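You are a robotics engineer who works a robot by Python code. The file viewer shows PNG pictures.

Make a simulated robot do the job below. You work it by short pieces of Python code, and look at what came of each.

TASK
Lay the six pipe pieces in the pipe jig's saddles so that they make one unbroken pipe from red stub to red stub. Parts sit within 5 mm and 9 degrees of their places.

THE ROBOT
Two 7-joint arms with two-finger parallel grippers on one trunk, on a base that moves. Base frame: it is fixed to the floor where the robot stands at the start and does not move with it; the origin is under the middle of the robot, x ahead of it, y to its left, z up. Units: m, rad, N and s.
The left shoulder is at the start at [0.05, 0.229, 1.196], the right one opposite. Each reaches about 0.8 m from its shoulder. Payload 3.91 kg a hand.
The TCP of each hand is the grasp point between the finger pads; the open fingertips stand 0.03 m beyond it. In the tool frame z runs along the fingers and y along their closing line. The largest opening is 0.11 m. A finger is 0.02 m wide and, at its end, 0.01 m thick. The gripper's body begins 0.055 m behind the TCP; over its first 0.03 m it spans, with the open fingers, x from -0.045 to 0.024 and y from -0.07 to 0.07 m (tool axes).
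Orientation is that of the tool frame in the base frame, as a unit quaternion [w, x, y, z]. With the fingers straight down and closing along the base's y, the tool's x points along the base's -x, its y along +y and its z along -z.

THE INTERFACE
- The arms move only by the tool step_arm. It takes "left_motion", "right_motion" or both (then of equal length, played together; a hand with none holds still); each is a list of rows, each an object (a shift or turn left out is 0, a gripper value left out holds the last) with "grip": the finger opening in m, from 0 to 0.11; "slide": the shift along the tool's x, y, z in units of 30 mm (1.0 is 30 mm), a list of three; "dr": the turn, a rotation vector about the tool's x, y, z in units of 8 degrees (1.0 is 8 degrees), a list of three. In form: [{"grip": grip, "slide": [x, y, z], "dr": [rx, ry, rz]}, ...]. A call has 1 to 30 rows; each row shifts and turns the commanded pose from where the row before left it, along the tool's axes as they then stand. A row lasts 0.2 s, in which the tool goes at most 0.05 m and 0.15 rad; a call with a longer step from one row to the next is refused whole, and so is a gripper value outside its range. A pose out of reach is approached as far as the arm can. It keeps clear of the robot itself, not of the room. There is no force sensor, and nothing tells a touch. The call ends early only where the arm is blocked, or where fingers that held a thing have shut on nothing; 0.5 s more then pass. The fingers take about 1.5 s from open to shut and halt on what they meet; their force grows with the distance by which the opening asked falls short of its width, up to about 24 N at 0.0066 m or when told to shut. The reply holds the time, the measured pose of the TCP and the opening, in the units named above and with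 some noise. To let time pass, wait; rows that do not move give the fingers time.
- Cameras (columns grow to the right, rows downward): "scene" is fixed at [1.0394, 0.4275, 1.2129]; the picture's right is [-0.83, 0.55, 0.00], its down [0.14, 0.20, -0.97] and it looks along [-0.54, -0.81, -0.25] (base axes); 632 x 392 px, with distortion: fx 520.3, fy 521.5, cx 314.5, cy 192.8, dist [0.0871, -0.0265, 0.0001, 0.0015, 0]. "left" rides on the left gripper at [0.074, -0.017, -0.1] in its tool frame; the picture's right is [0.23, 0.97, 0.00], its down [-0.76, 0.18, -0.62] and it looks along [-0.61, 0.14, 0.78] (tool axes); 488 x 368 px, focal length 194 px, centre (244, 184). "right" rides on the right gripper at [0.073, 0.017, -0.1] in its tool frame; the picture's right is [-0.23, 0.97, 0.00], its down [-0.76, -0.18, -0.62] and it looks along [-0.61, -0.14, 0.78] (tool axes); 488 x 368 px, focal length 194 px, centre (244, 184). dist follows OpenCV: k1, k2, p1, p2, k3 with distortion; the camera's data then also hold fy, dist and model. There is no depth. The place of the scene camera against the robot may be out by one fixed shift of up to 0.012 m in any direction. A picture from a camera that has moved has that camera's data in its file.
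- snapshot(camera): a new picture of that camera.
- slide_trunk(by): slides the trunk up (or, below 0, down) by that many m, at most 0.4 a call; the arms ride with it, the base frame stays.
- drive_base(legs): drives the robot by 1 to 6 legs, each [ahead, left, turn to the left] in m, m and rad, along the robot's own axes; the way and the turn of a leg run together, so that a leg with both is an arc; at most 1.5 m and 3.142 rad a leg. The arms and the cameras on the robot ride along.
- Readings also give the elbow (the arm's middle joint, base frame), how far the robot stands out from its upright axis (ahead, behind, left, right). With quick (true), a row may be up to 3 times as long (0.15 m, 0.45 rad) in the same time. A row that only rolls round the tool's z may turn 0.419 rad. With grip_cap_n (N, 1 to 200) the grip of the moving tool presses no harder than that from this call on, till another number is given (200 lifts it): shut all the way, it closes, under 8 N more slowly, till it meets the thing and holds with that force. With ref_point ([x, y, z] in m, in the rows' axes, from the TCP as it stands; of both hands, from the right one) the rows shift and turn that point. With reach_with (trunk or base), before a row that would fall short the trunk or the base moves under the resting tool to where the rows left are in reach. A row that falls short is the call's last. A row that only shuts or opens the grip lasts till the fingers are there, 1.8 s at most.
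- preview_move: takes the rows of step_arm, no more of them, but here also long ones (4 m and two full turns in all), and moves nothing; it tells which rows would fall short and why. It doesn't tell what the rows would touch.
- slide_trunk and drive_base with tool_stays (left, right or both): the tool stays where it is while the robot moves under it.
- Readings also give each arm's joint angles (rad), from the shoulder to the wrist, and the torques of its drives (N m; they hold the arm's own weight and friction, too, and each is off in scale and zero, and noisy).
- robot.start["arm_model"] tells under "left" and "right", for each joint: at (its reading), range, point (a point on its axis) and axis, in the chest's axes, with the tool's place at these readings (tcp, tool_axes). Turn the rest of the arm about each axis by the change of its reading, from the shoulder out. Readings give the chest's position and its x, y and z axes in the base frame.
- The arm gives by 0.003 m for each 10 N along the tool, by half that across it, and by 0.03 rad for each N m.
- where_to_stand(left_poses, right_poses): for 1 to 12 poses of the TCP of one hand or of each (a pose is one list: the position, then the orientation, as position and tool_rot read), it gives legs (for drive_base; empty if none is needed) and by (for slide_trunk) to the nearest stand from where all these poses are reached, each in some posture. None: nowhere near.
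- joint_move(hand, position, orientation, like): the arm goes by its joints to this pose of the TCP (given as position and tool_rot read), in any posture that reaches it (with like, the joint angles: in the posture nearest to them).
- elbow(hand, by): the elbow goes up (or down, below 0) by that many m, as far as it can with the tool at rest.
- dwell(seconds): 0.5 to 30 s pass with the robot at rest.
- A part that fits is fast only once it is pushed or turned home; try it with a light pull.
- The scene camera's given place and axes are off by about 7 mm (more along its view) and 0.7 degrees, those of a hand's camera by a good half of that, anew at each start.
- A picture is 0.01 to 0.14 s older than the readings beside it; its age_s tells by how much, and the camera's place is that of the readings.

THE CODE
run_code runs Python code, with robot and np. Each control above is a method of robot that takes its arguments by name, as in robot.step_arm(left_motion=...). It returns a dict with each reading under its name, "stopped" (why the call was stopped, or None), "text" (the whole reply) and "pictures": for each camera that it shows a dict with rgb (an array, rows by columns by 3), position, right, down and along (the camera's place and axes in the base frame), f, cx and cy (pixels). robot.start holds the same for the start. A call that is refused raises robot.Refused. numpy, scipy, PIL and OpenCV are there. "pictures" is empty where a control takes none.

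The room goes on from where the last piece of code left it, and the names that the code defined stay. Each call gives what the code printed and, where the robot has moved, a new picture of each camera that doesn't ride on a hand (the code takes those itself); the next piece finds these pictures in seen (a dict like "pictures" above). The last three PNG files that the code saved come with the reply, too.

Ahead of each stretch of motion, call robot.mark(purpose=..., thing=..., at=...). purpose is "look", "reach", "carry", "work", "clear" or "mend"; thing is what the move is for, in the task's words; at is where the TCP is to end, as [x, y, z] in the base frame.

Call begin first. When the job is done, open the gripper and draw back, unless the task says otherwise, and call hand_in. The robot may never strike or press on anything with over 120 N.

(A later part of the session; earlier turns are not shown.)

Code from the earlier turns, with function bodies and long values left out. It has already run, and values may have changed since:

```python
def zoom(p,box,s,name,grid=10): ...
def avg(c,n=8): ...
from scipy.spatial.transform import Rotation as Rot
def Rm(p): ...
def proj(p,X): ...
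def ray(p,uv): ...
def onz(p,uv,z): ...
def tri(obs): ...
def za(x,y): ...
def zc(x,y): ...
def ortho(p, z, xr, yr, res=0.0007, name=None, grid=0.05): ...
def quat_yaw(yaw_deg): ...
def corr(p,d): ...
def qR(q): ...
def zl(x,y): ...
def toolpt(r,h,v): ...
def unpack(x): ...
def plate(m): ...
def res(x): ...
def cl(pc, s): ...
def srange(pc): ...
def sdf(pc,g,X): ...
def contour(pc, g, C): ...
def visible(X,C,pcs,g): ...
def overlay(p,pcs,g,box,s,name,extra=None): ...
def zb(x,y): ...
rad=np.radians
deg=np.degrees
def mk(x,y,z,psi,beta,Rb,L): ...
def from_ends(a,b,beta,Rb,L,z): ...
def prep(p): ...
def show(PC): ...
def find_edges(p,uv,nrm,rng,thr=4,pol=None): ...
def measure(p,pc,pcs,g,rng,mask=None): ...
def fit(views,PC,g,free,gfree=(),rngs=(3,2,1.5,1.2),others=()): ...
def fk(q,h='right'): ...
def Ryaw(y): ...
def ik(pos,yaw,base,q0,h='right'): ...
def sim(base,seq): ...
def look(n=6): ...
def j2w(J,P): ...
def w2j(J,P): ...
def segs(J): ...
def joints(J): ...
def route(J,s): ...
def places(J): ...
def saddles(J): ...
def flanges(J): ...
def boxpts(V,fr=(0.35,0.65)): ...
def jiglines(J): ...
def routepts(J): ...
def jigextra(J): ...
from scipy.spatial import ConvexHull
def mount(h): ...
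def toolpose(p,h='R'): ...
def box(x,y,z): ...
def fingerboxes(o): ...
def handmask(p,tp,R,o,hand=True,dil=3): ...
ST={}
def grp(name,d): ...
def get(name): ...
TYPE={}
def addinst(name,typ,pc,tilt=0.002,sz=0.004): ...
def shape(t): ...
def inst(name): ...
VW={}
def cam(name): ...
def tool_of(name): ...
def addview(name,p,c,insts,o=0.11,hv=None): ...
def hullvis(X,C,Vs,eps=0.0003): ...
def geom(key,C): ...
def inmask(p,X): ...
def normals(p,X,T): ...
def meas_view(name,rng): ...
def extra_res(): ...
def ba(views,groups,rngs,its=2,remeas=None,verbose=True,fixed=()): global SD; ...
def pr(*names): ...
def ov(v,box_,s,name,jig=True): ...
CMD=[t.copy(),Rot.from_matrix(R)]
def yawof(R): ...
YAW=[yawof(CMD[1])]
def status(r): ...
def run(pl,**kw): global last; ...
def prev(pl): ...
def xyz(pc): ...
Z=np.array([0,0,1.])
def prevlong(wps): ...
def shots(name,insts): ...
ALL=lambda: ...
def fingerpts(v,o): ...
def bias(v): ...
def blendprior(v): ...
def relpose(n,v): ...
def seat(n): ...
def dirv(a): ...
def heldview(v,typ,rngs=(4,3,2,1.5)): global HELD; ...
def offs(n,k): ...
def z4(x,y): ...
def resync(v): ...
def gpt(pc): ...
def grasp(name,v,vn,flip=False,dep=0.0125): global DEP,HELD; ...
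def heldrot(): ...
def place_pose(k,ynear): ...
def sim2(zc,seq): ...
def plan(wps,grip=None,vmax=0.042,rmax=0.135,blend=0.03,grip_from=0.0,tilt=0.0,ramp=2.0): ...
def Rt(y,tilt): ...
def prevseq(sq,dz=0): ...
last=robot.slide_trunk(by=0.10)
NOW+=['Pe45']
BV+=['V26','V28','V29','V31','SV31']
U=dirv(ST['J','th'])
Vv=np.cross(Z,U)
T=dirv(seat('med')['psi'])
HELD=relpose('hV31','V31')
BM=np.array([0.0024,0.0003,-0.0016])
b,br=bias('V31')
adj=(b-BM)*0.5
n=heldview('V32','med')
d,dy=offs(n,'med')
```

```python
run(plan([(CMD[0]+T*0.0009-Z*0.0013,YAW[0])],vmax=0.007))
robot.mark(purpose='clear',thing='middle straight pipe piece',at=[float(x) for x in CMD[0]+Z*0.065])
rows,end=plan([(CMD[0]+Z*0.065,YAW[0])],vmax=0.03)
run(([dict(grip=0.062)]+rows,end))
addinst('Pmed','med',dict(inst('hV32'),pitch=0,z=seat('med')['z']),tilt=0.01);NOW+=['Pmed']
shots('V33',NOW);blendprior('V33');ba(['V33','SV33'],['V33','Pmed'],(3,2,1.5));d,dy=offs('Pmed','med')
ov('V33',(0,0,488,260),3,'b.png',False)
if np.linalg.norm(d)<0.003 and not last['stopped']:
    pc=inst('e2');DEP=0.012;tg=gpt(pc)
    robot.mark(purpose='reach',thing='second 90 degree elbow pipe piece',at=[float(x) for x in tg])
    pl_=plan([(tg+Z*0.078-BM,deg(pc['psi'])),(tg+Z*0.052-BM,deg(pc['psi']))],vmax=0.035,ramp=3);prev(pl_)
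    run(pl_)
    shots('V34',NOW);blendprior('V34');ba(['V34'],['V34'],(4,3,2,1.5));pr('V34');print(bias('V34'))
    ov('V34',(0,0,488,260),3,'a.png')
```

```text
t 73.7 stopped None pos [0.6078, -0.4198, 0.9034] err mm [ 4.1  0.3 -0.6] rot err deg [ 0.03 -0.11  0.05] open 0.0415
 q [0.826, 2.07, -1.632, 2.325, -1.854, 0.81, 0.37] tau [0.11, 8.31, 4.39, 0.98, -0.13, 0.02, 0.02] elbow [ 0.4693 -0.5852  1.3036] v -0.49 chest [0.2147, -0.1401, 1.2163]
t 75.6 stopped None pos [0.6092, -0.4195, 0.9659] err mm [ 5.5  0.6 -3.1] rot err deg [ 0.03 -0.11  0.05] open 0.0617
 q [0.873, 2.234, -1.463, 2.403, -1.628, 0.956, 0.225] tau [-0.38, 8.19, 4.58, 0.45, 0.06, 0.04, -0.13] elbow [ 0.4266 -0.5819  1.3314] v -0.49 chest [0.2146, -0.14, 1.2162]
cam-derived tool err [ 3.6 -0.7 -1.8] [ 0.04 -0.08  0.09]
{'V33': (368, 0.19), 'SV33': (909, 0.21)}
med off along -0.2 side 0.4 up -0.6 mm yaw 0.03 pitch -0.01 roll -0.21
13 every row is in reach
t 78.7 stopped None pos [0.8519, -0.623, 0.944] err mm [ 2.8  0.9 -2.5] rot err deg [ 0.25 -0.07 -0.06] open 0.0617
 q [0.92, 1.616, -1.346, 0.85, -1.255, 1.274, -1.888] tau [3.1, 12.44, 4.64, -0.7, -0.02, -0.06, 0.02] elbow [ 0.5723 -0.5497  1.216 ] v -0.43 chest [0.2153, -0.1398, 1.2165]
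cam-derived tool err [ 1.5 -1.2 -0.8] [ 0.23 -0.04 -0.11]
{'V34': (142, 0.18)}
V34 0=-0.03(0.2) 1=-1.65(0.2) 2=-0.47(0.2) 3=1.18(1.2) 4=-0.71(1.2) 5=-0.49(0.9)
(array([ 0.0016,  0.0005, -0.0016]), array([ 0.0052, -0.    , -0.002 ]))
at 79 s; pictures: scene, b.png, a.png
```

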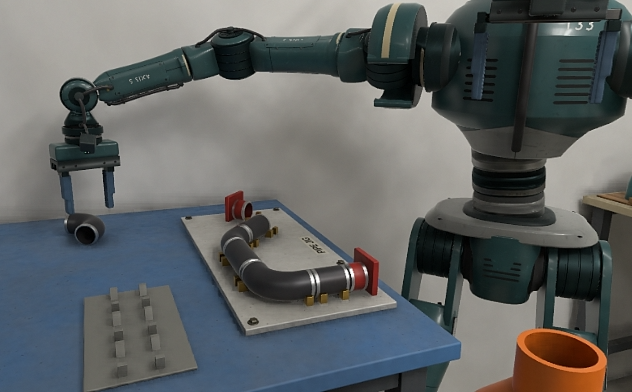

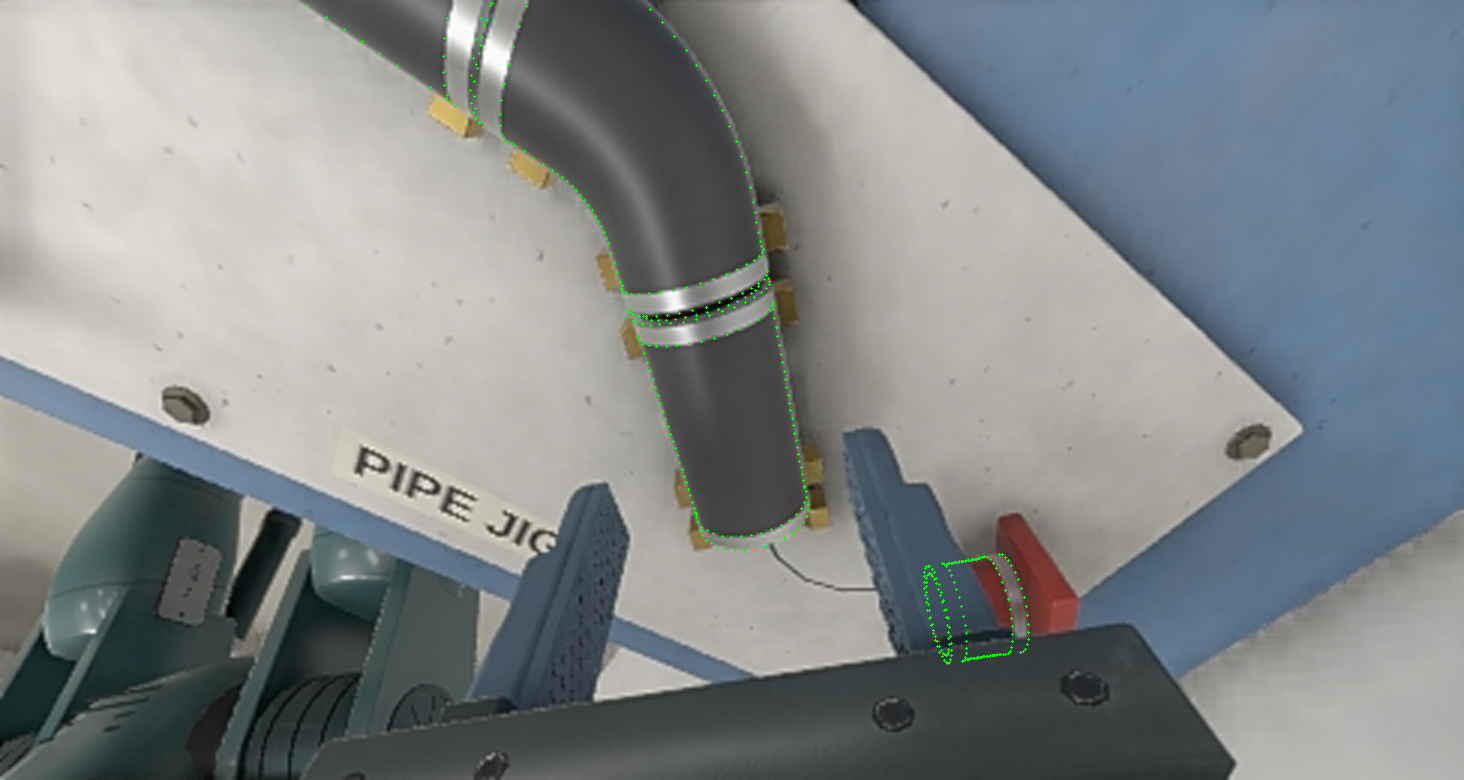

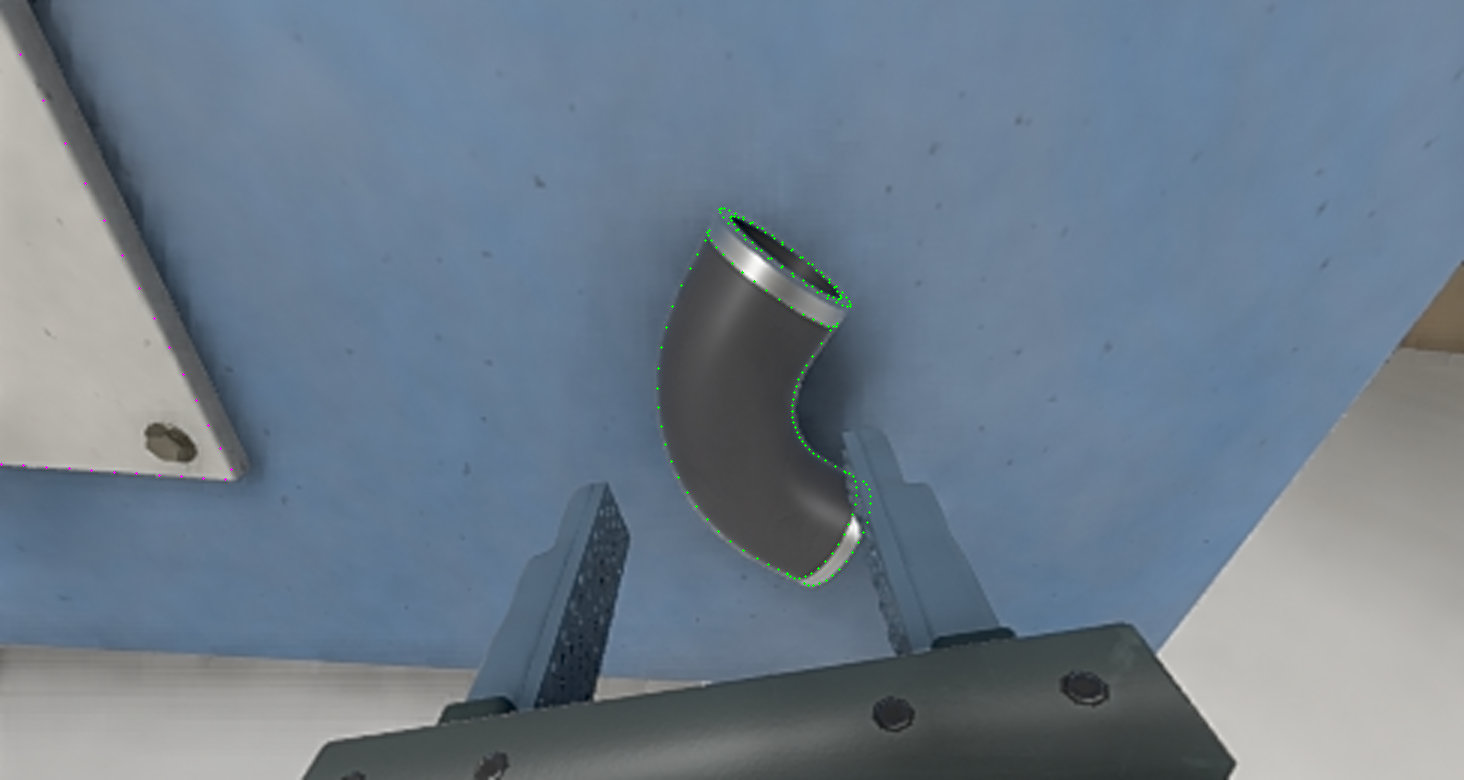

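```python
n=grasp('e2','V34','V35',dep=0.012)
BM=np.array([0.003,0.0003,-0.0016])
tg,yaw=place_pose('e2',-101);hv=tg-U*0.007+Z*0.017-BM;print(tg,yaw)
pl_=plan([(CMD[0]+Z*0.08-U*0.02,YAW[0]),(hv+Z*0.054+U*0.02,yaw),(hv+Z*0.04-U*0.003,yaw),(hv,yaw)],vmax=0.022,blend=0.03,ramp=4);prev(pl_)
ov('V35',(90,20,400,250),4,'a.png',False)
# clearance of the carried elbow along the path
p,R=CMD;g=get('G');gs=dict(g,ri=0);pl=places(get('J'));FE=ConvexHull(flanges(get('J'))[1]).equations
pc0=dict(inst(n),x=0,y=0,z=0,psi=0,pitch=0,roll=0);c_,t_,k_=cl(pc0,np.linspace(*srange(pc0),15));A=np.linspace(0,6.28,16)
SP=np.vstack([c+0.021*(np.cos(A)[:,None]*np.cross(k_,t)+np.sin(A)[:,None]*k_) for c,t in zip(c_,t_)])
q=np.array(last['right_joint angles'])
for row in pl_[0]:
    p=p+R.apply(np.array(row['slide'])*0.03);R=R*Rot.from_rotvec(np.array(row['dr'])*rad(8))
    X=p+BM+R.apply(HELD[0]+SP@HELD[1].T); q,e,pts=ik(p,yawof(R),(0.215,-0.14,35.07,1.2165),q)
    print(p.round(3),[int(1000*x) for x in(sdf(pl['stubB'],gs,X).min(),sdf(inst('Pmed'),gs,X).min(),(X@FE[:,:3].T+FE[:,3]).max(1).min())],q.round(2),'v %.3f'%(pts[3]@Vv))
```

```text
t 80.9 stopped None pos [0.8546, -0.6234, 0.893] err mm [ 4.7  0.7 -1.5] rot err deg [0.   0.   0.31] open 0.0435
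 q [0.831, 1.517, -1.41, 0.735, -1.141, 1.168, -1.96] tau [3.69, 14.02, 3.98, -1.36, 0.21, 0.04, -0.18] elbow [ 0.5866 -0.535   1.195 ] v -0.41 chest [0.2154, -0.1398, 1.2165]
cam-derived tool err [ 4.7  0.  -1. ] [0.2  0.08 0.3 ]
{'V35': (76, 0.12), 'SV35': (866, 0.23)}
V35 0=-1.14(0.3) 1=-0.38(0.4) 2=-0.13(0.4) 3=-0.11(1.4) 4=-1.16(1.3) 5=-0.79(1.3)
hV35 x=852.30(0.4) y=-623.65(0.4) z=880.82(0.4) psi=-82.54(0.3) pitch=0.23(0.6) roll=-0.02(0.7)
held [-0.     -0.0011  0.0126]
rel [0.1758 0.0095 0.112 ]
[ 0.5367 -0.4834  0.9039] -101.22041273275462
24 every row is in reach
[ 0.849 -0.624  0.899] [179, 236, 166] [ 0.83  1.55 -1.41  0.79 -1.15  1.16 -1.93] v -0.418
[ 0.846 -0.623  0.909] [177, 234, 164] [ 0.84  1.58 -1.4   0.83 -1.17  1.17 -1.91] v -0.424
[ 0.843 -0.623  0.924] [175, 232, 161] [ 0.85  1.63 -1.38  0.89 -1.19  1.2  -1.89] v -0.431
[ 0.838 -0.622  0.945] [173, 230, 158] [ 0.87  1.68 -1.35  0.96 -1.22  1.23 -1.85] v -0.440
[ 0.828 -0.619  0.964] [166, 227, 152] [ 0.87  1.74 -1.32  1.05 -1.24  1.25 -1.81] v -0.449
[ 0.811 -0.611  0.974] [158, 214, 140] [ 0.87  1.82 -1.34  1.18 -1.23  1.23 -1.74] v -0.461
[ 0.791 -0.602  0.975] [141, 197, 123] [ 0.87  1.9  -1.37  1.31 -1.23  1.18 -1.67] v -0.469
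[ 0.772 -0.593  0.975] [130, 181, 111] [ 0.87  1.96 -1.4   1.43 -1.23  1.14 -1.6 ] v -0.476
[ 0.752 -0.583  0.975] [116, 164, 94] [ 0.87  2.02 -1.42  1.54 -1.23  1.1  -1.53] v -0.481
[ 0.733 -0.574  0.975] [103, 148, 82] [ 0.86  2.08 -1.44  1.64 -1.24  1.06 -1.47] v -0.485
[ 0.713 -0.565  0.975] [92, 131, 66] [ 0.86  2.13 -1.46  1.74 -1.26  1.03 -1.41] v -0.488
[ 0.694 -0.556  0.975] [79, 115, 54] [ 0.85  2.19 -1.48  1.83 -1.27  0.99 -1.35] v -0.490
[ 0.674 -0.546  0.976] [69, 100, 38] [ 0.85  2.24 -1.5   1.92 -1.29  0.96 -1.29] v -0.491
[ 0.654 -0.537  0.976] [60, 85, 27] [ 0.84  2.29 -1.52  2.01 -1.32  0.92 -1.23] v -0.491
[ 0.635 -0.528  0.976] [52, 71, 19] [ 0.83  2.33 -1.54  2.09 -1.34  0.89 -1.18] v -0.490
[ 0.615 -0.519  0.976] [44, 58, 14] [ 0.82  2.38 -1.56  2.17 -1.37  0.86 -1.12] v -0.488
[ 0.596 -0.509  0.976] [38, 46, 12] [ 0.82  2.43 -1.58  2.25 -1.41  0.82 -1.07] v -0.486
[ 0.576 -0.5    0.976] [34, 37, 13] [ 0.81  2.47 -1.61  2.32 -1.45  0.79 -1.01] v -0.484
[ 0.556 -0.491  0.975] [29, 31, 12] [ 0.8   2.52 -1.64  2.39 -1.5   0.76 -0.96] v -0.481
[ 0.537 -0.484  0.97 ] [22, 23, 29] [ 0.8   2.55 -1.7   2.45 -1.57  0.72 -0.9 ] v -0.479
[ 0.526 -0.482  0.953] [7, 8, 37] [ 0.81  2.52 -1.79  2.46 -1.69  0.68 -0.83] v -0.483
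[ 0.526 -0.482  0.938] [7, 8, 36] [ 0.84  2.46 -1.84  2.44 -1.78  0.66 -0.77] v -0.489
[ 0.526 -0.482  0.927] [7, 7, 36] [ 0.85  2.43 -1.87  2.43 -1.83  0.66 -0.73] v -0.493
[ 0.527 -0.482  0.922] [7, 7, 36] [ 0.86  2.41 -1.89  2.42 -1.85  0.65 -0.71] v -0.494
at 81 s; pictures: scene, a.png
```

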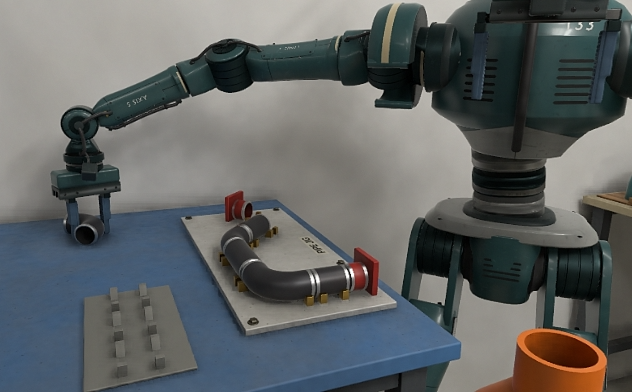

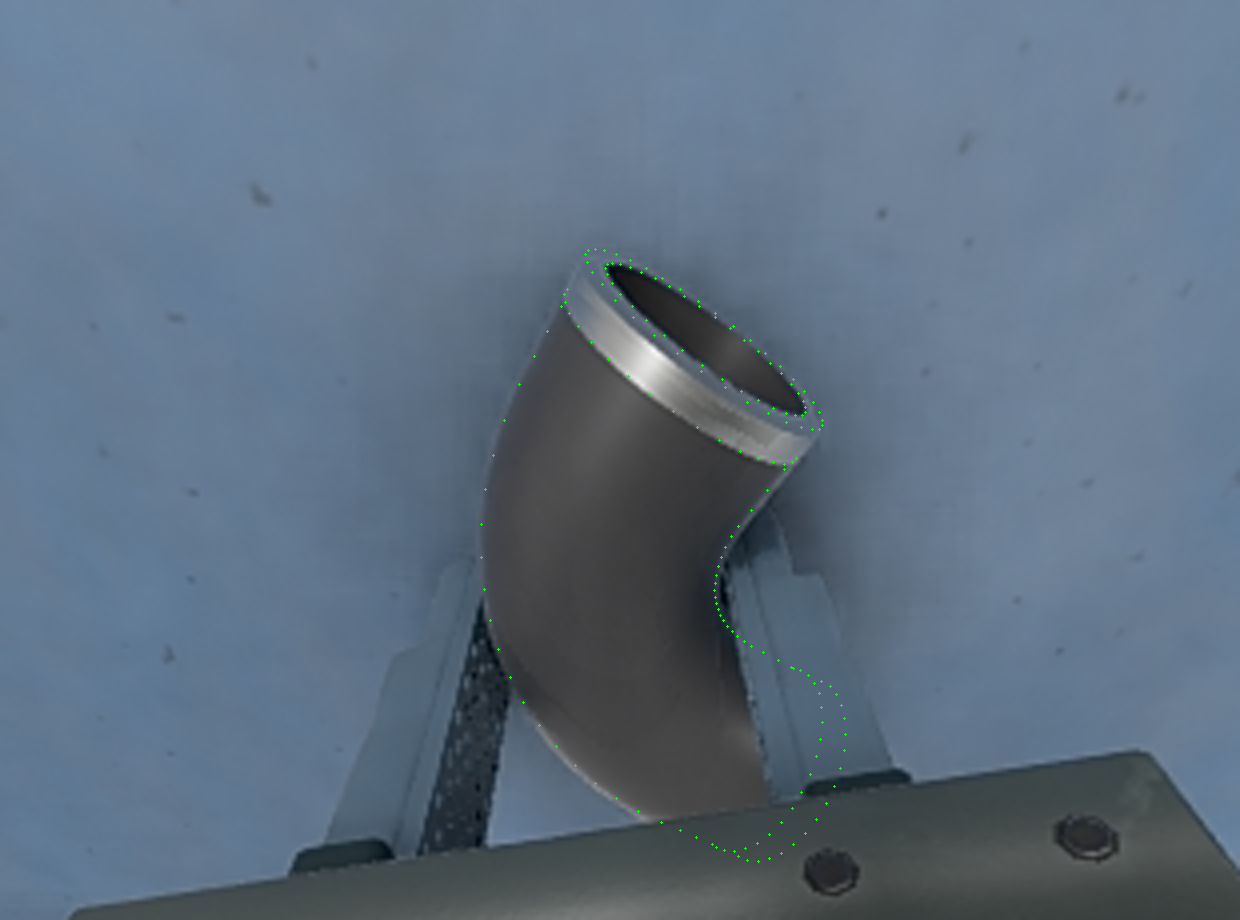

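```python
robot.mark(purpose='carry',thing='second 90 degree elbow pipe piece',at=[float(x) for x in tg])
hv=tg-U*0.005+Z*0.049-BM
pl_=plan([(CMD[0]+Z*0.08-U*0.02,YAW[0]),(hv+Z*0.026+U*0.022,yaw),(hv,yaw)],vmax=0.024,blend=0.03,ramp=4)
run(pl_)
if not last['stopped']:
    n=heldview('V36','e90'); d,dy=offs(n,'e2');print(d@U,d@Vv,bias('V36'))
    ov('V36',(0,0,488,260),3,'a.png');ov('SV36',(200,160,320,260),10,'b.png',False)
```

```text
t 85.5 stopped None pos [0.531, -0.4829, 0.9528] err mm [ 2.2 -0.2 -1.7] rot err deg [0.02 0.16 0.1 ] open 0.0435
 q [0.89, 2.512, -1.791, 2.45, -1.691, 0.754, -0.841] tau [-3.06, 6.56, 4.36, 0.19, 0.01, 0.09, -0.06] elbow [ 0.348  -0.5697  1.3629] v -0.49 chest [0.2155, -0.14, 1.2168]
cam-derived tool err [ 2.1  0.6 -2.2] [0.2  0.22 0.09]
{'V36': (217, 0.17), 'SV36': (858, 0.23)}
V36 0=-0.55(0.2) 1=0.20(0.2) 2=-1.00(0.2) 3=0.90(1.1) 4=2.64(0.9) 5=-0.06(1.1)
hV36 x=529.57(0.2) y=-481.16(0.2) z=940.56(0.3) psi=-101.10(0.2) pitch=0.35(0.5) roll=-0.22(0.7)
held [ 0.0001 -0.0013  0.0126]
e2 off along -0.9 side -6.3 up 49.3 mm yaw -0.05 pitch 0.35 roll -0.22
-0.006340961535972283 0.0008521229538494467 (array([ 0.0021,  0.0012, -0.0013]), array([0.0035, 0.0016, 0.0032]))
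at 86 s; pictures: scene, a.png, b.png
```

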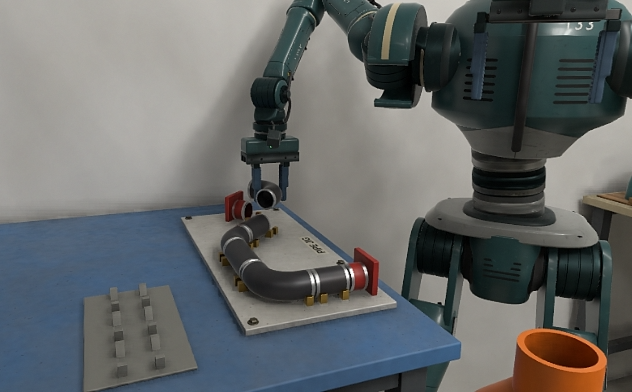

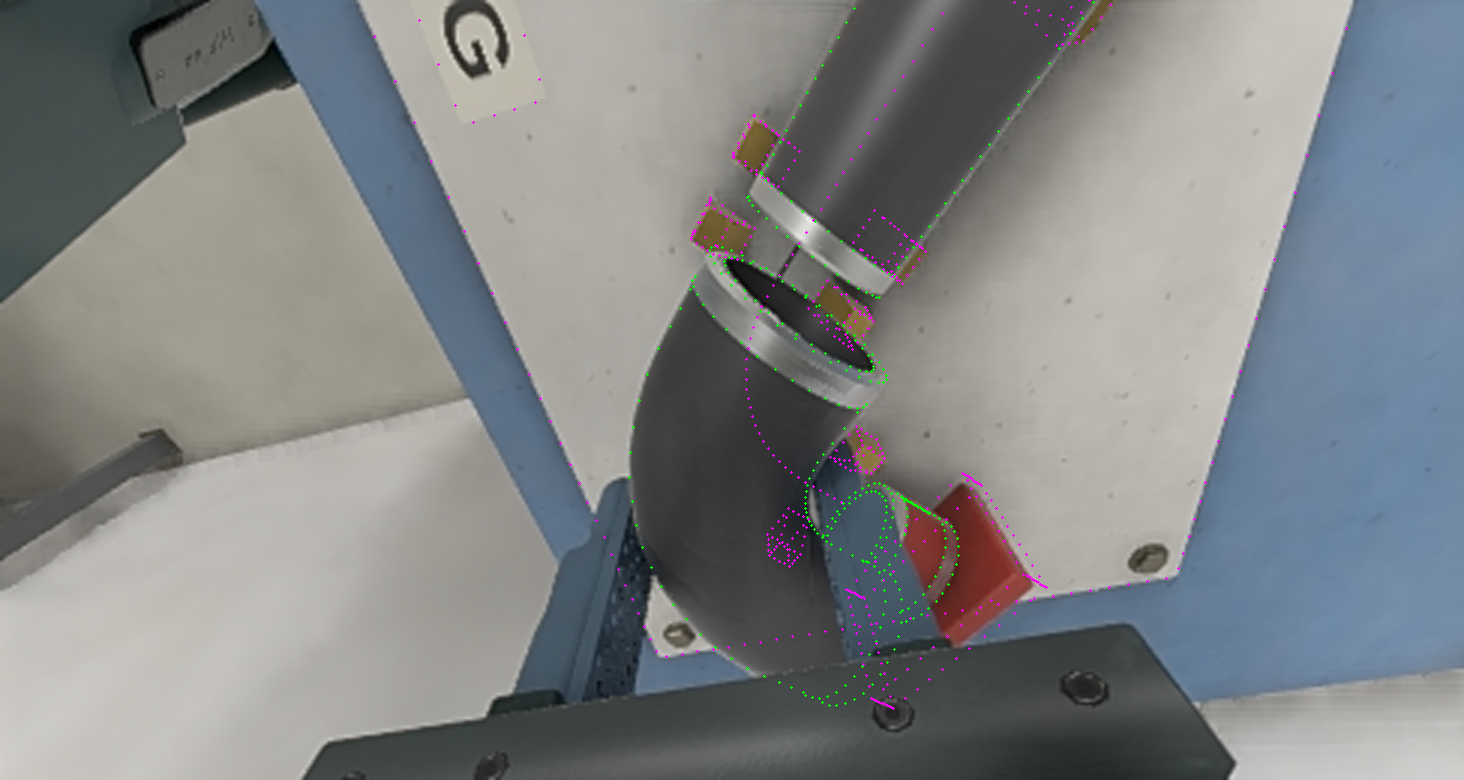

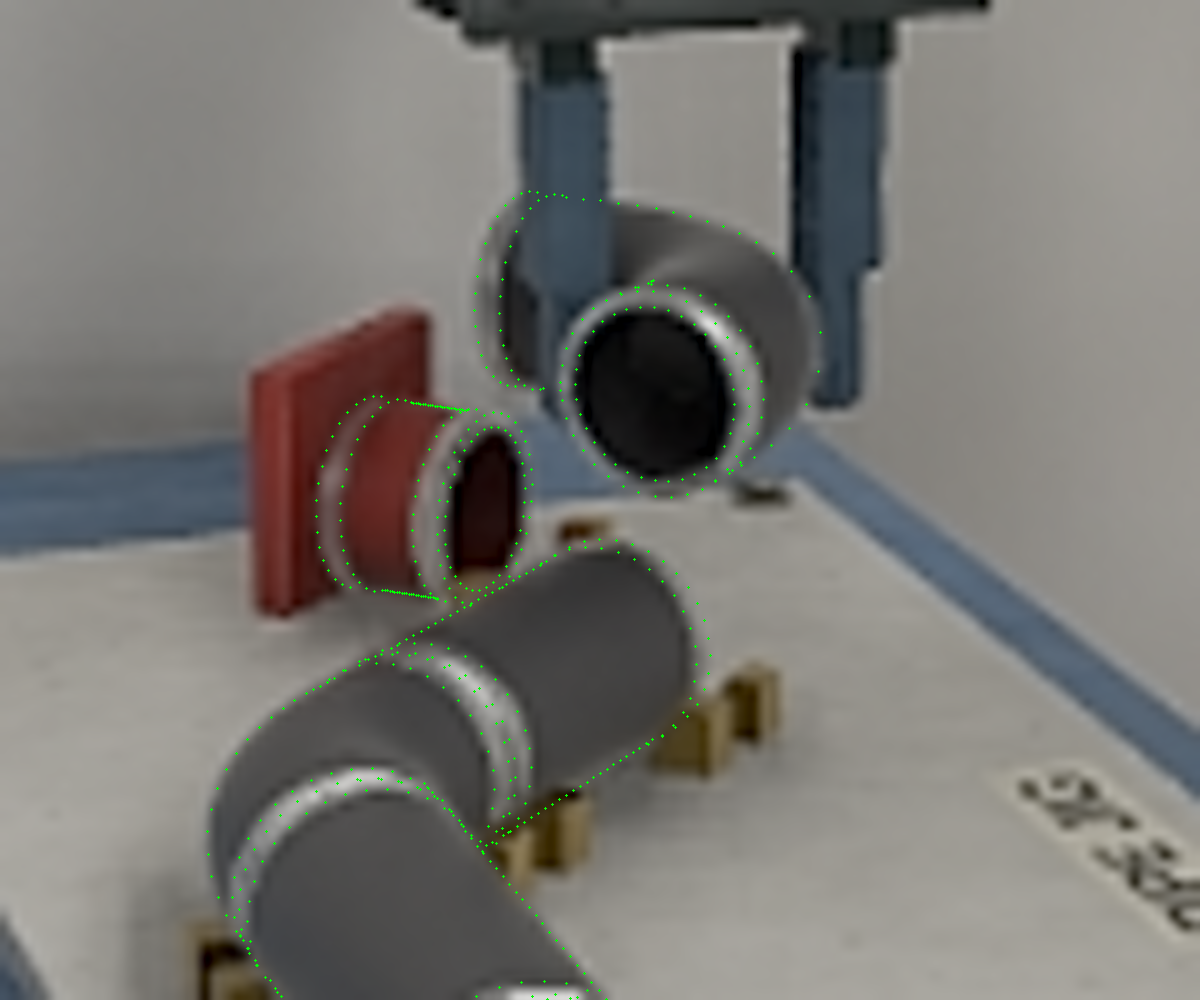

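```python
b,br=bias('V36'); adj=(b-BM)*0.6; c=CMD[0]-d+adj
run(plan([(c-U*0.003+Z*0.009,YAW[0]-dy*0.6),(c+Z*0.0002,YAW[0]-dy*0.6)],vmax=0.010,blend=0.005,ramp=3))
n=heldview('V37','e90'); d,dy=offs(n,'e2');print(d@U,d@Vv)
ov('V37',(90,20,400,250),4,'a.png',False);ov('SV37',(200,160,320,260),10,'b.png',False)
prevlong([(CMD[0]+Z*0.06,YAW[0]),(CMD[0]+Z*0.2+U*0.08+Vv*0.04,YAW[0])])
```

```text
t 87.6 stopped None pos [0.538, -0.4838, 0.9056] err mm [3.7 0.5 0.1] rot err deg [0.02 0.16 0.07] open 0.0435
 q [0.955, 2.358, -1.946, 2.367, -1.88, 0.698, -0.702] tau [-3.36, 7.22, 4.09, 0.92, 0.0, -0.09, -0.11] elbow [ 0.3798 -0.5864  1.3289] v -0.50 chest [0.2155, -0.14, 1.2165]
cam-derived tool err [ 3.3 -1.3 -0.6] [0.12 0.2  0.06]
{'V37': (171, 0.23), 'SV37': (745, 0.25)}
V37 0=-1.83(0.1) 1=-0.30(0.2) 2=-1.31(0.1) 3=-0.57(1.3) 4=2.60(0.8) 5=-0.66(1.2)
hV37 x=535.26(0.2) y=-483.94(0.2) z=893.02(0.4) psi=-101.00(0.3) pitch=0.36(0.6) roll=-0.61(0.8)
held [-0.0001 -0.0013  0.0127]
e2 off along 0.8 side -0.2 up 1.8 mm yaw 0.04 pitch 0.36 roll -0.61
-0.00022533677300316603 -0.0007869767657149308
2 every row is in reach
at 88 s; pictures: scene, a.png, b.png
```

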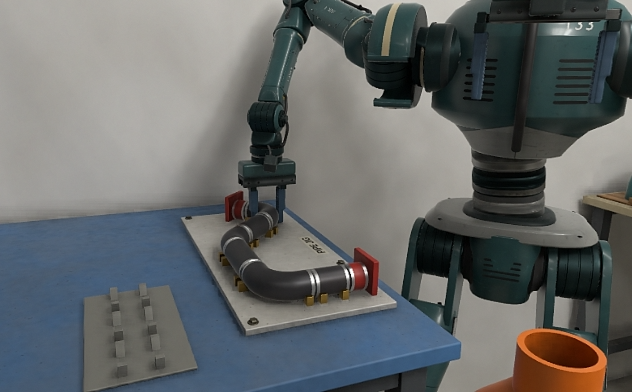

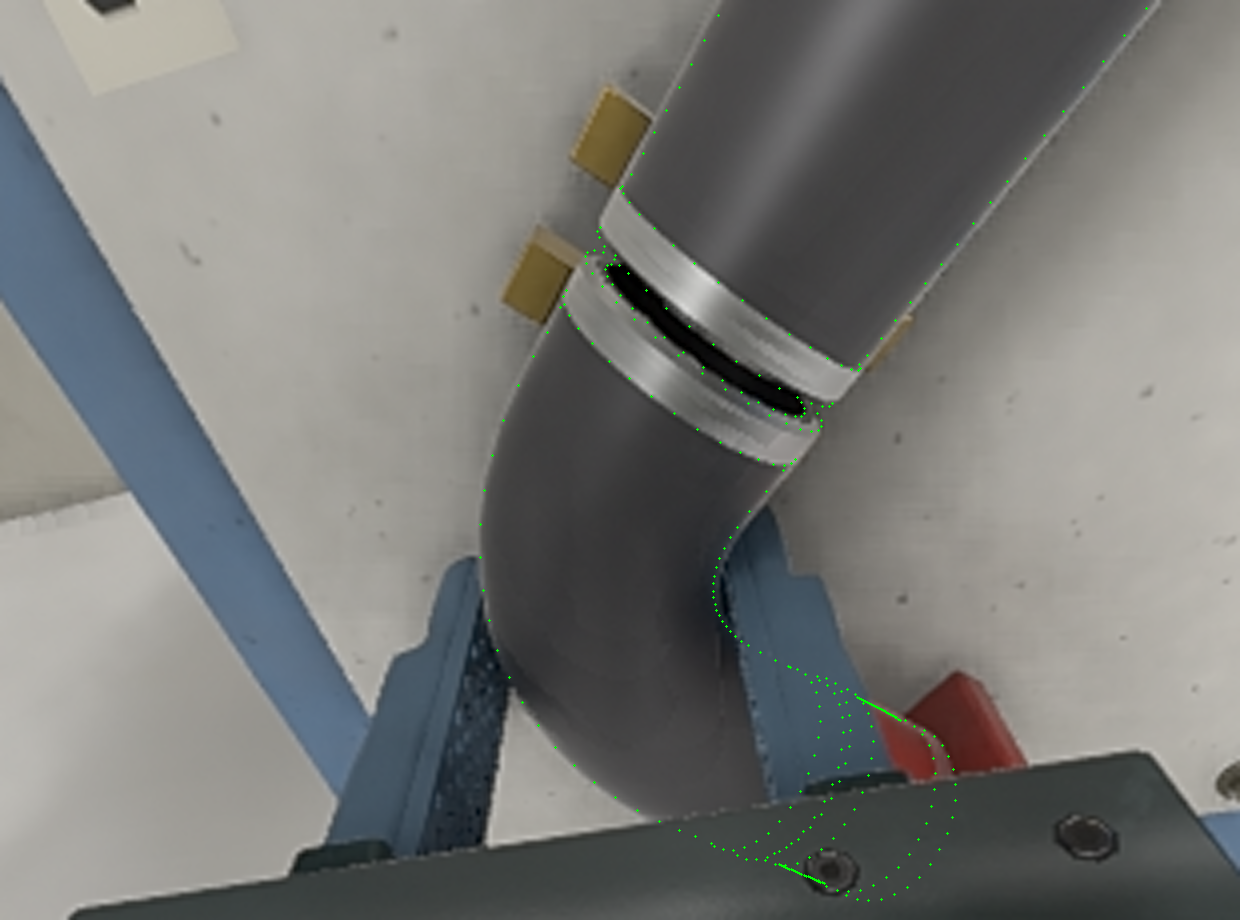

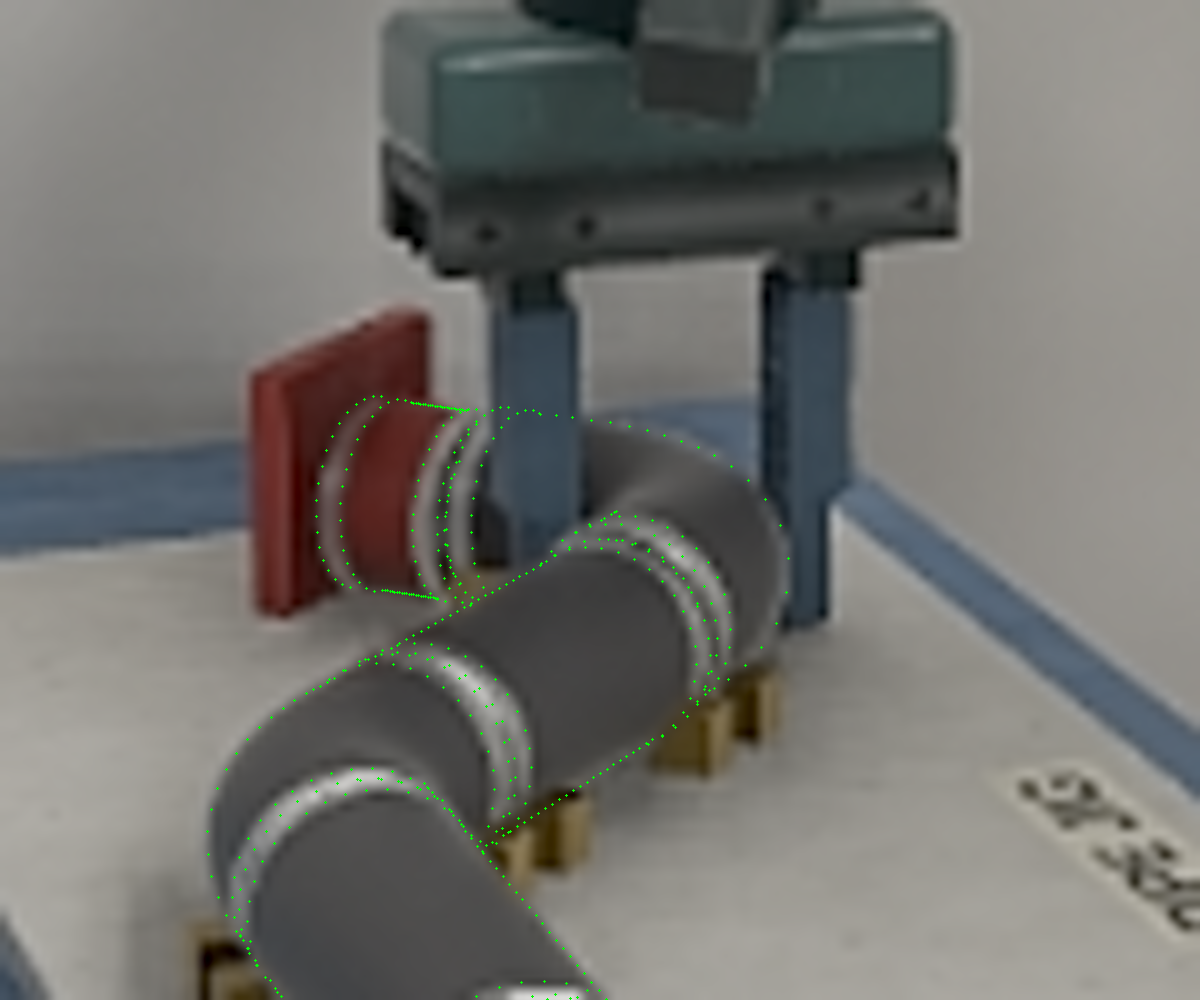

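```python
run(plan([(CMD[0]-Z*0.002+Vv*0.0009+U*0.0005,YAW[0])],vmax=0.007))
endp=CMD[0]+Z*0.22+U*0.08+Vv*0.06
robot.mark(purpose='clear',thing='second 90 degree elbow pipe piece',at=[float(x) for x in endp])
rows,end=plan([(CMD[0]+Z*0.075,YAW[0]),(endp,YAW[0])],vmax=0.03,blend=0.02,ramp=3)
run(([dict(grip=0.060)]+rows,end))
FIN={}
for k,src in dict(short='Pshort2',e1='Pe1',long='Plong',e45='Pe45',med='Pmed',e2='hV37').items():
    addinst('F'+k,TYPE[src],dict(inst(src),z=seat(k)['z'],pitch=0,roll=0),tilt=0.02);FIN[k]='F'+k
NOW=list(FIN.values())
shots('V38',NOW);blendprior('V38');addview('L38',prep(avg('left',6)),'L',NOW)
ba(['V38','SV38','L38'],['V38','L38']+NOW,(3,2,1.5))
for k,n in FIN.items(): offs(n,k)
zoom(VW['V38'],(60,0,420,220),4,'a.png',0);zoom(VW['SV38'],(170,175,410,345),6,'b.png',0);ov('V38',(60,0,420,220),4,'c.png',False)
```

```text
t 88.1 stopped None pos [0.538, -0.4829, 0.9035] err mm [ 3.   0.6 -0. ] rot err deg [0.02 0.16 0.07] open 0.0435
 q [0.958, 2.349, -1.95, 2.363, -1.888, 0.696, -0.691] tau [-2.18, 5.87, 3.76, 1.04, -0.18, -0.06, 0.04] elbow [ 0.3802 -0.5874  1.3279] v -0.50 chest [0.2154, -0.1399, 1.2166]
t 90.5 stopped None pos [0.5433, -0.482, 0.9838] err mm [ -81.7  -42.1 -139.7] rot err deg [0.09 0.07 0.07] open 0.0596
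 q [0.49, 2.56, -1.569, 2.456, -1.375, 0.503, -0.986] tau [-1.32, 8.63, 2.52, -0.03, -0.11, -0.01, 0.0] elbow [ 0.4015 -0.5195  1.4342] v -0.43 chest [0.2149, -0.1403, 1.2166]
cam-derived tool err [ -81.1  -41.1 -138.8] [ 0.11 -0.03  0.13]
{'V38': (308, 0.21), 'SV38': (835, 0.21), 'L38': (296, 0.21)}
short off along 0.1 side 0.3 up 0.2 mm yaw 0.19 pitch 0.50 roll -0.00
e1 off along 0.5 side 0.6 up 0.7 mm yaw 0.27 pitch 0.09 roll -0.05
long off along 1.3 side 0.3 up 0.2 mm yaw -0.59 pitch -0.55 roll -0.00
e45 off along 0.7 side -0.4 up -0.1 mm yaw 0.22 pitch 0.50 roll -0.07
med off along -0.6 side 0.5 up -0.5 mm yaw 0.15 pitch -0.62 roll 0.00
e2 off along 1.3 side 0.7 up -1.5 mm yaw 0.70 pitch -0.50 roll 0.08
at 90 s; pictures: scene, a.png, b.png, c.png
```

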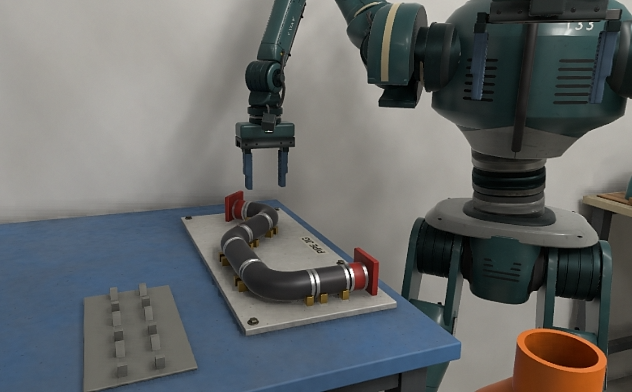

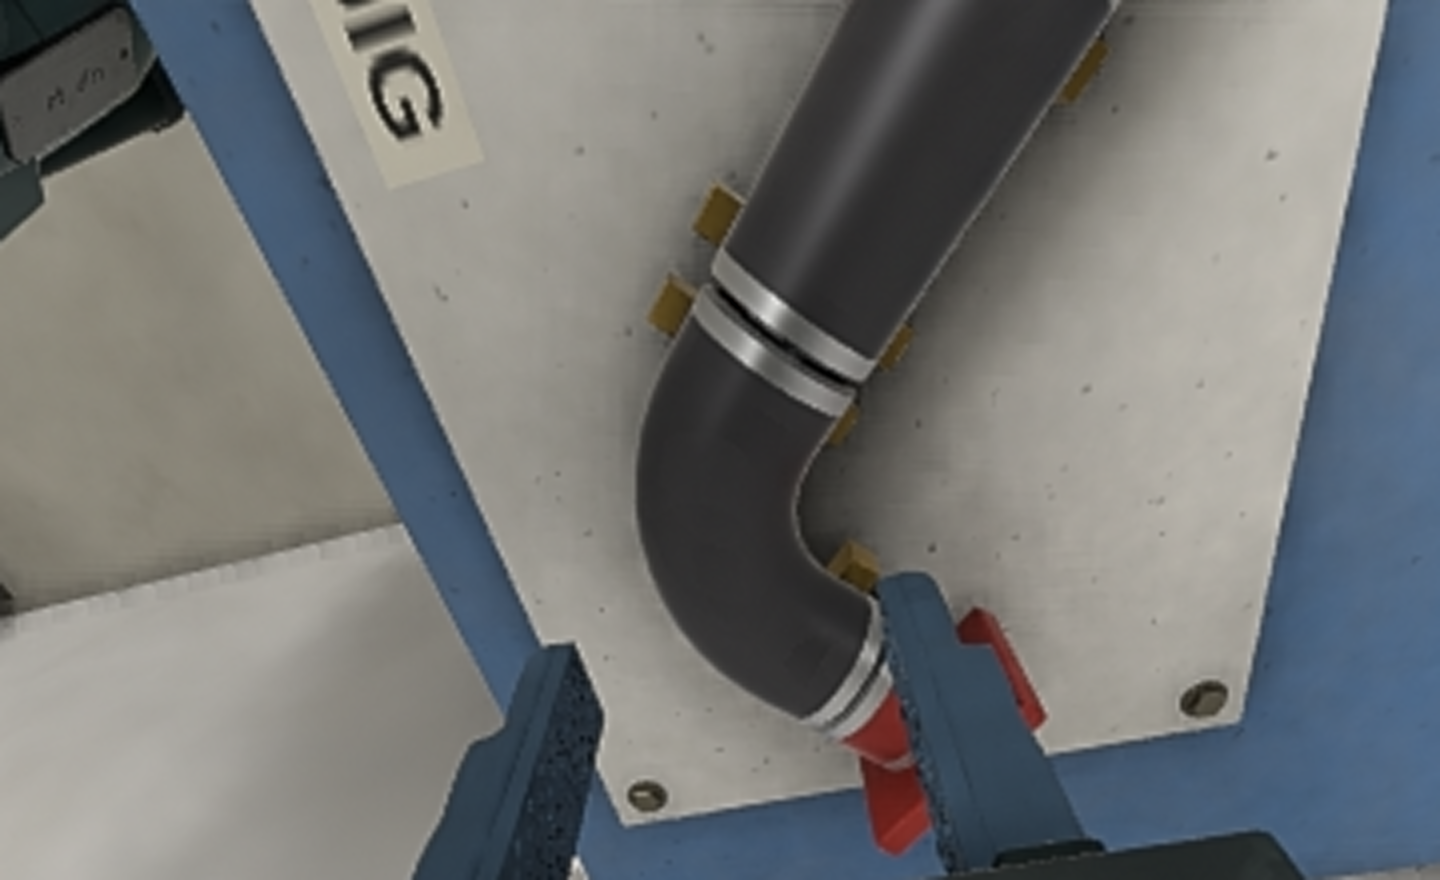

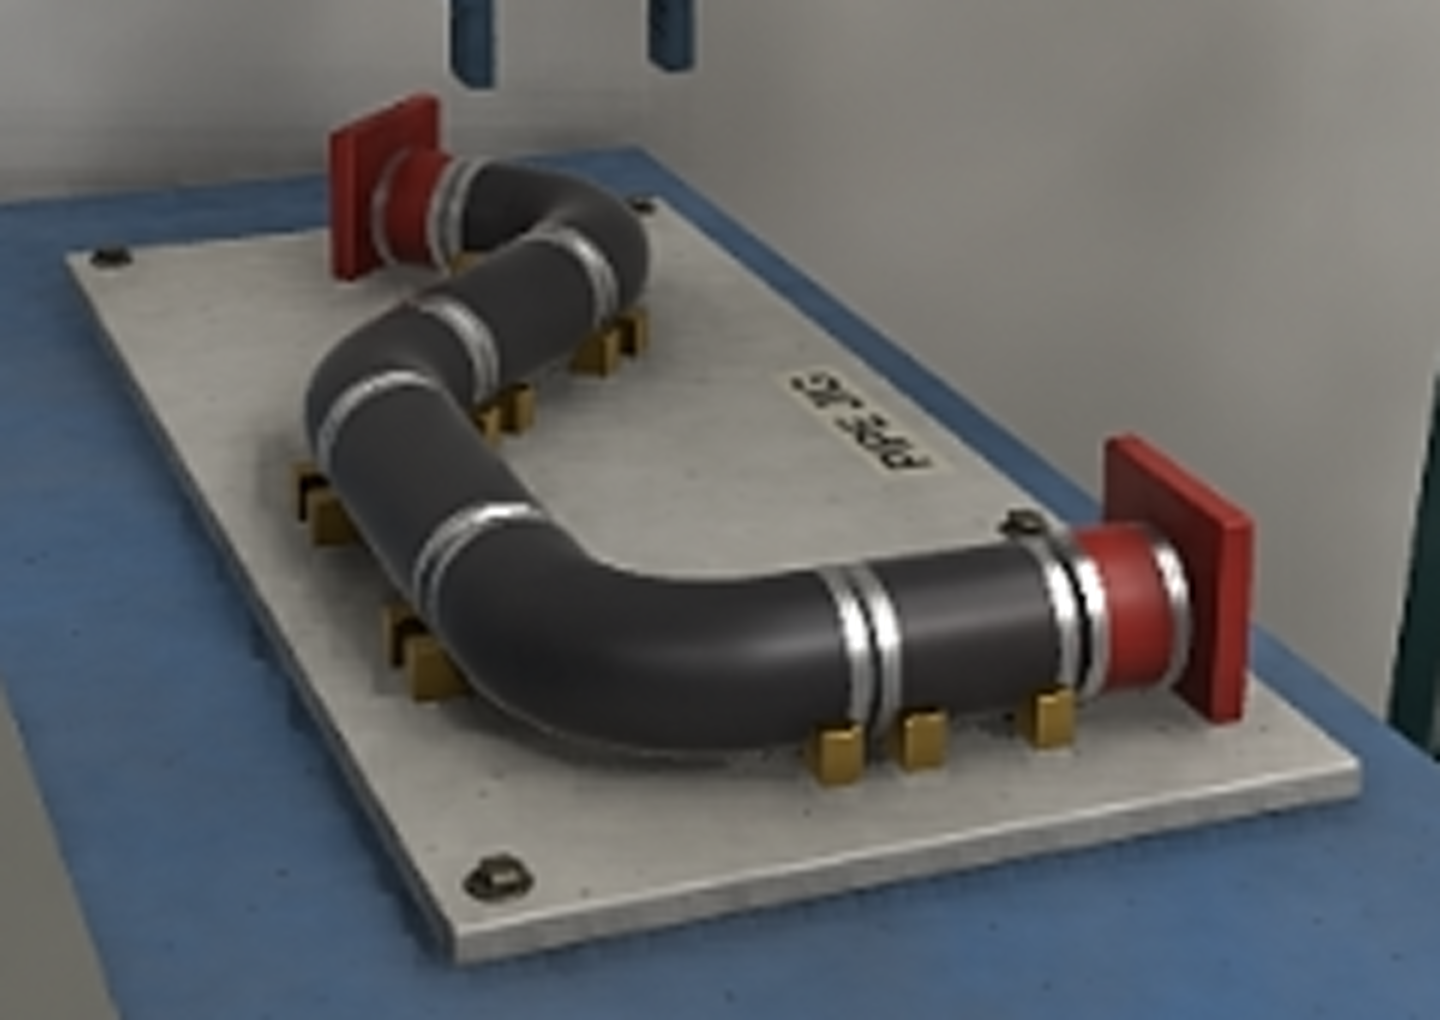

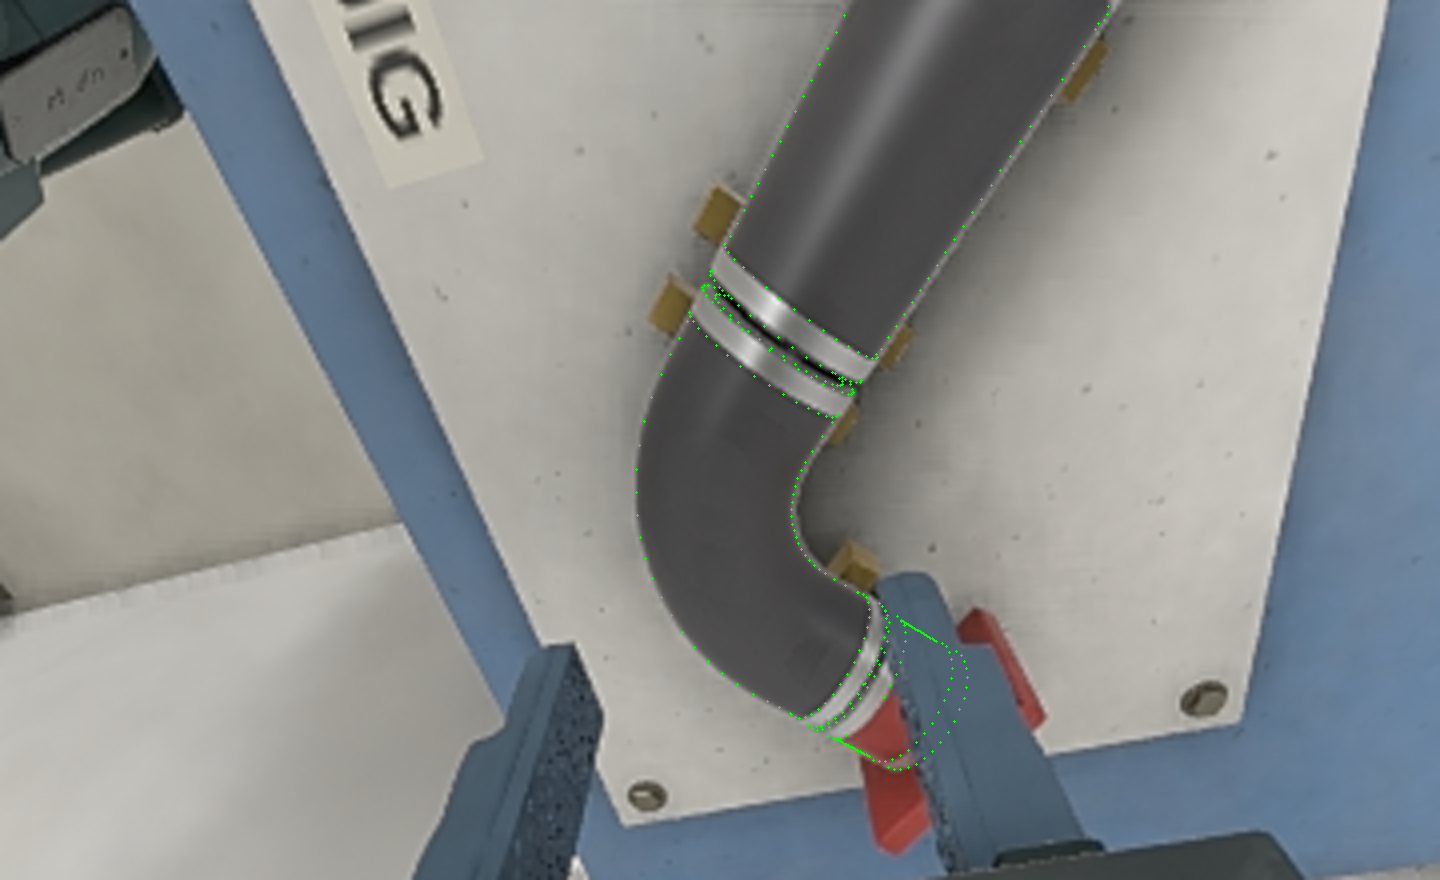

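```python
print(last['text'][-500:])
resync('V38')
endp=CMD[0]+U*0.12+Z*0.10
pl_=plan([(endp,YAW[0])],grip=0.11,vmax=0.03,ramp=2)
txt=robot.preview_move(right_motion=pl_[0])['text'];print(txt)
if 'every row' in txt:
    robot.mark(purpose='clear',thing='laid pipe',at=[float(x) for x in endp])
    run(pl_)
    shots('V39',NOW);blendprior('V39')
    ba(['V38','V39','SV39','L38'],['V38','V39','L38']+NOW,(3,2,1.5))
    for k,n in FIN.items(): offs(n,k)
    zoom(VW['V39'],(0,0,488,260),3,'a.png',0)
```

```text
.4015, -0.5195, 1.4342]
right hand out of reach, approached as far as the arm can: row 6 (row 6: joint 2 at its end (1 is at the shoulder); short by 0.026 m and 0.0 rad)
right joints allow a turn about the tool's z of: [4.014, -2.094]
trunk travel left (down, up): [-0.436, 0.067]
robot x, y, heading: [0.2151, -0.1401, 0.616]
stands out: [0.404, 0.295, 0.358, 0.524]
chest position: [0.2149, -0.1403, 1.2166]
chest axes: [[0.8186, 0.5744, 0.0007], [-0.5744, 0.8186, 0.0001], [-0.0005, -0.0005, 1.0]]
every row is in reach
t 92.3 stopped None pos [0.6636, -0.5057, 1.0861] err mm [ 3.6 -2.   1.6] rot err deg [0.02 0.16 0.01] open 0.1099
 q [0.728, 2.452, -1.152, 2.056, -1.072, 1.145, -1.134] tau [-0.34, 9.03, 5.11, -1.44, -0.09, -0.09, 0.01] elbow [ 0.3865 -0.5547  1.3917] v -0.47 chest [0.2153, -0.1398, 1.2169]
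cam-derived tool err [ 2.9 -1.1  2.6] [0.26 0.11 0.08]
{'V38': (311, 0.22), 'V39': (526, 0.22), 'SV39': (834, 0.2), 'L38': (293, 0.2)}
short off along 0.2 side 0.3 up 0.3 mm yaw 0.22 pitch 0.40 roll -0.00
e1 off along 0.5 side 0.6 up 0.6 mm yaw 0.27 pitch 0.14 roll -0.15
long off along 1.4 side 0.3 up 0.1 mm yaw -0.58 pitch -0.54 roll -0.00
e45 off along 1.2 side -0.2 up 0.0 mm yaw 0.16 pitch 0.44 roll -0.13
med off along -0.9 side 0.3 up -0.4 mm yaw 0.01 pitch -0.85 roll 0.00
e2 off along 0.2 side 0.8 up -0.2 mm yaw 0.03 pitch 0.10 roll -0.78
at 92 s; pictures: scene, a.png
```

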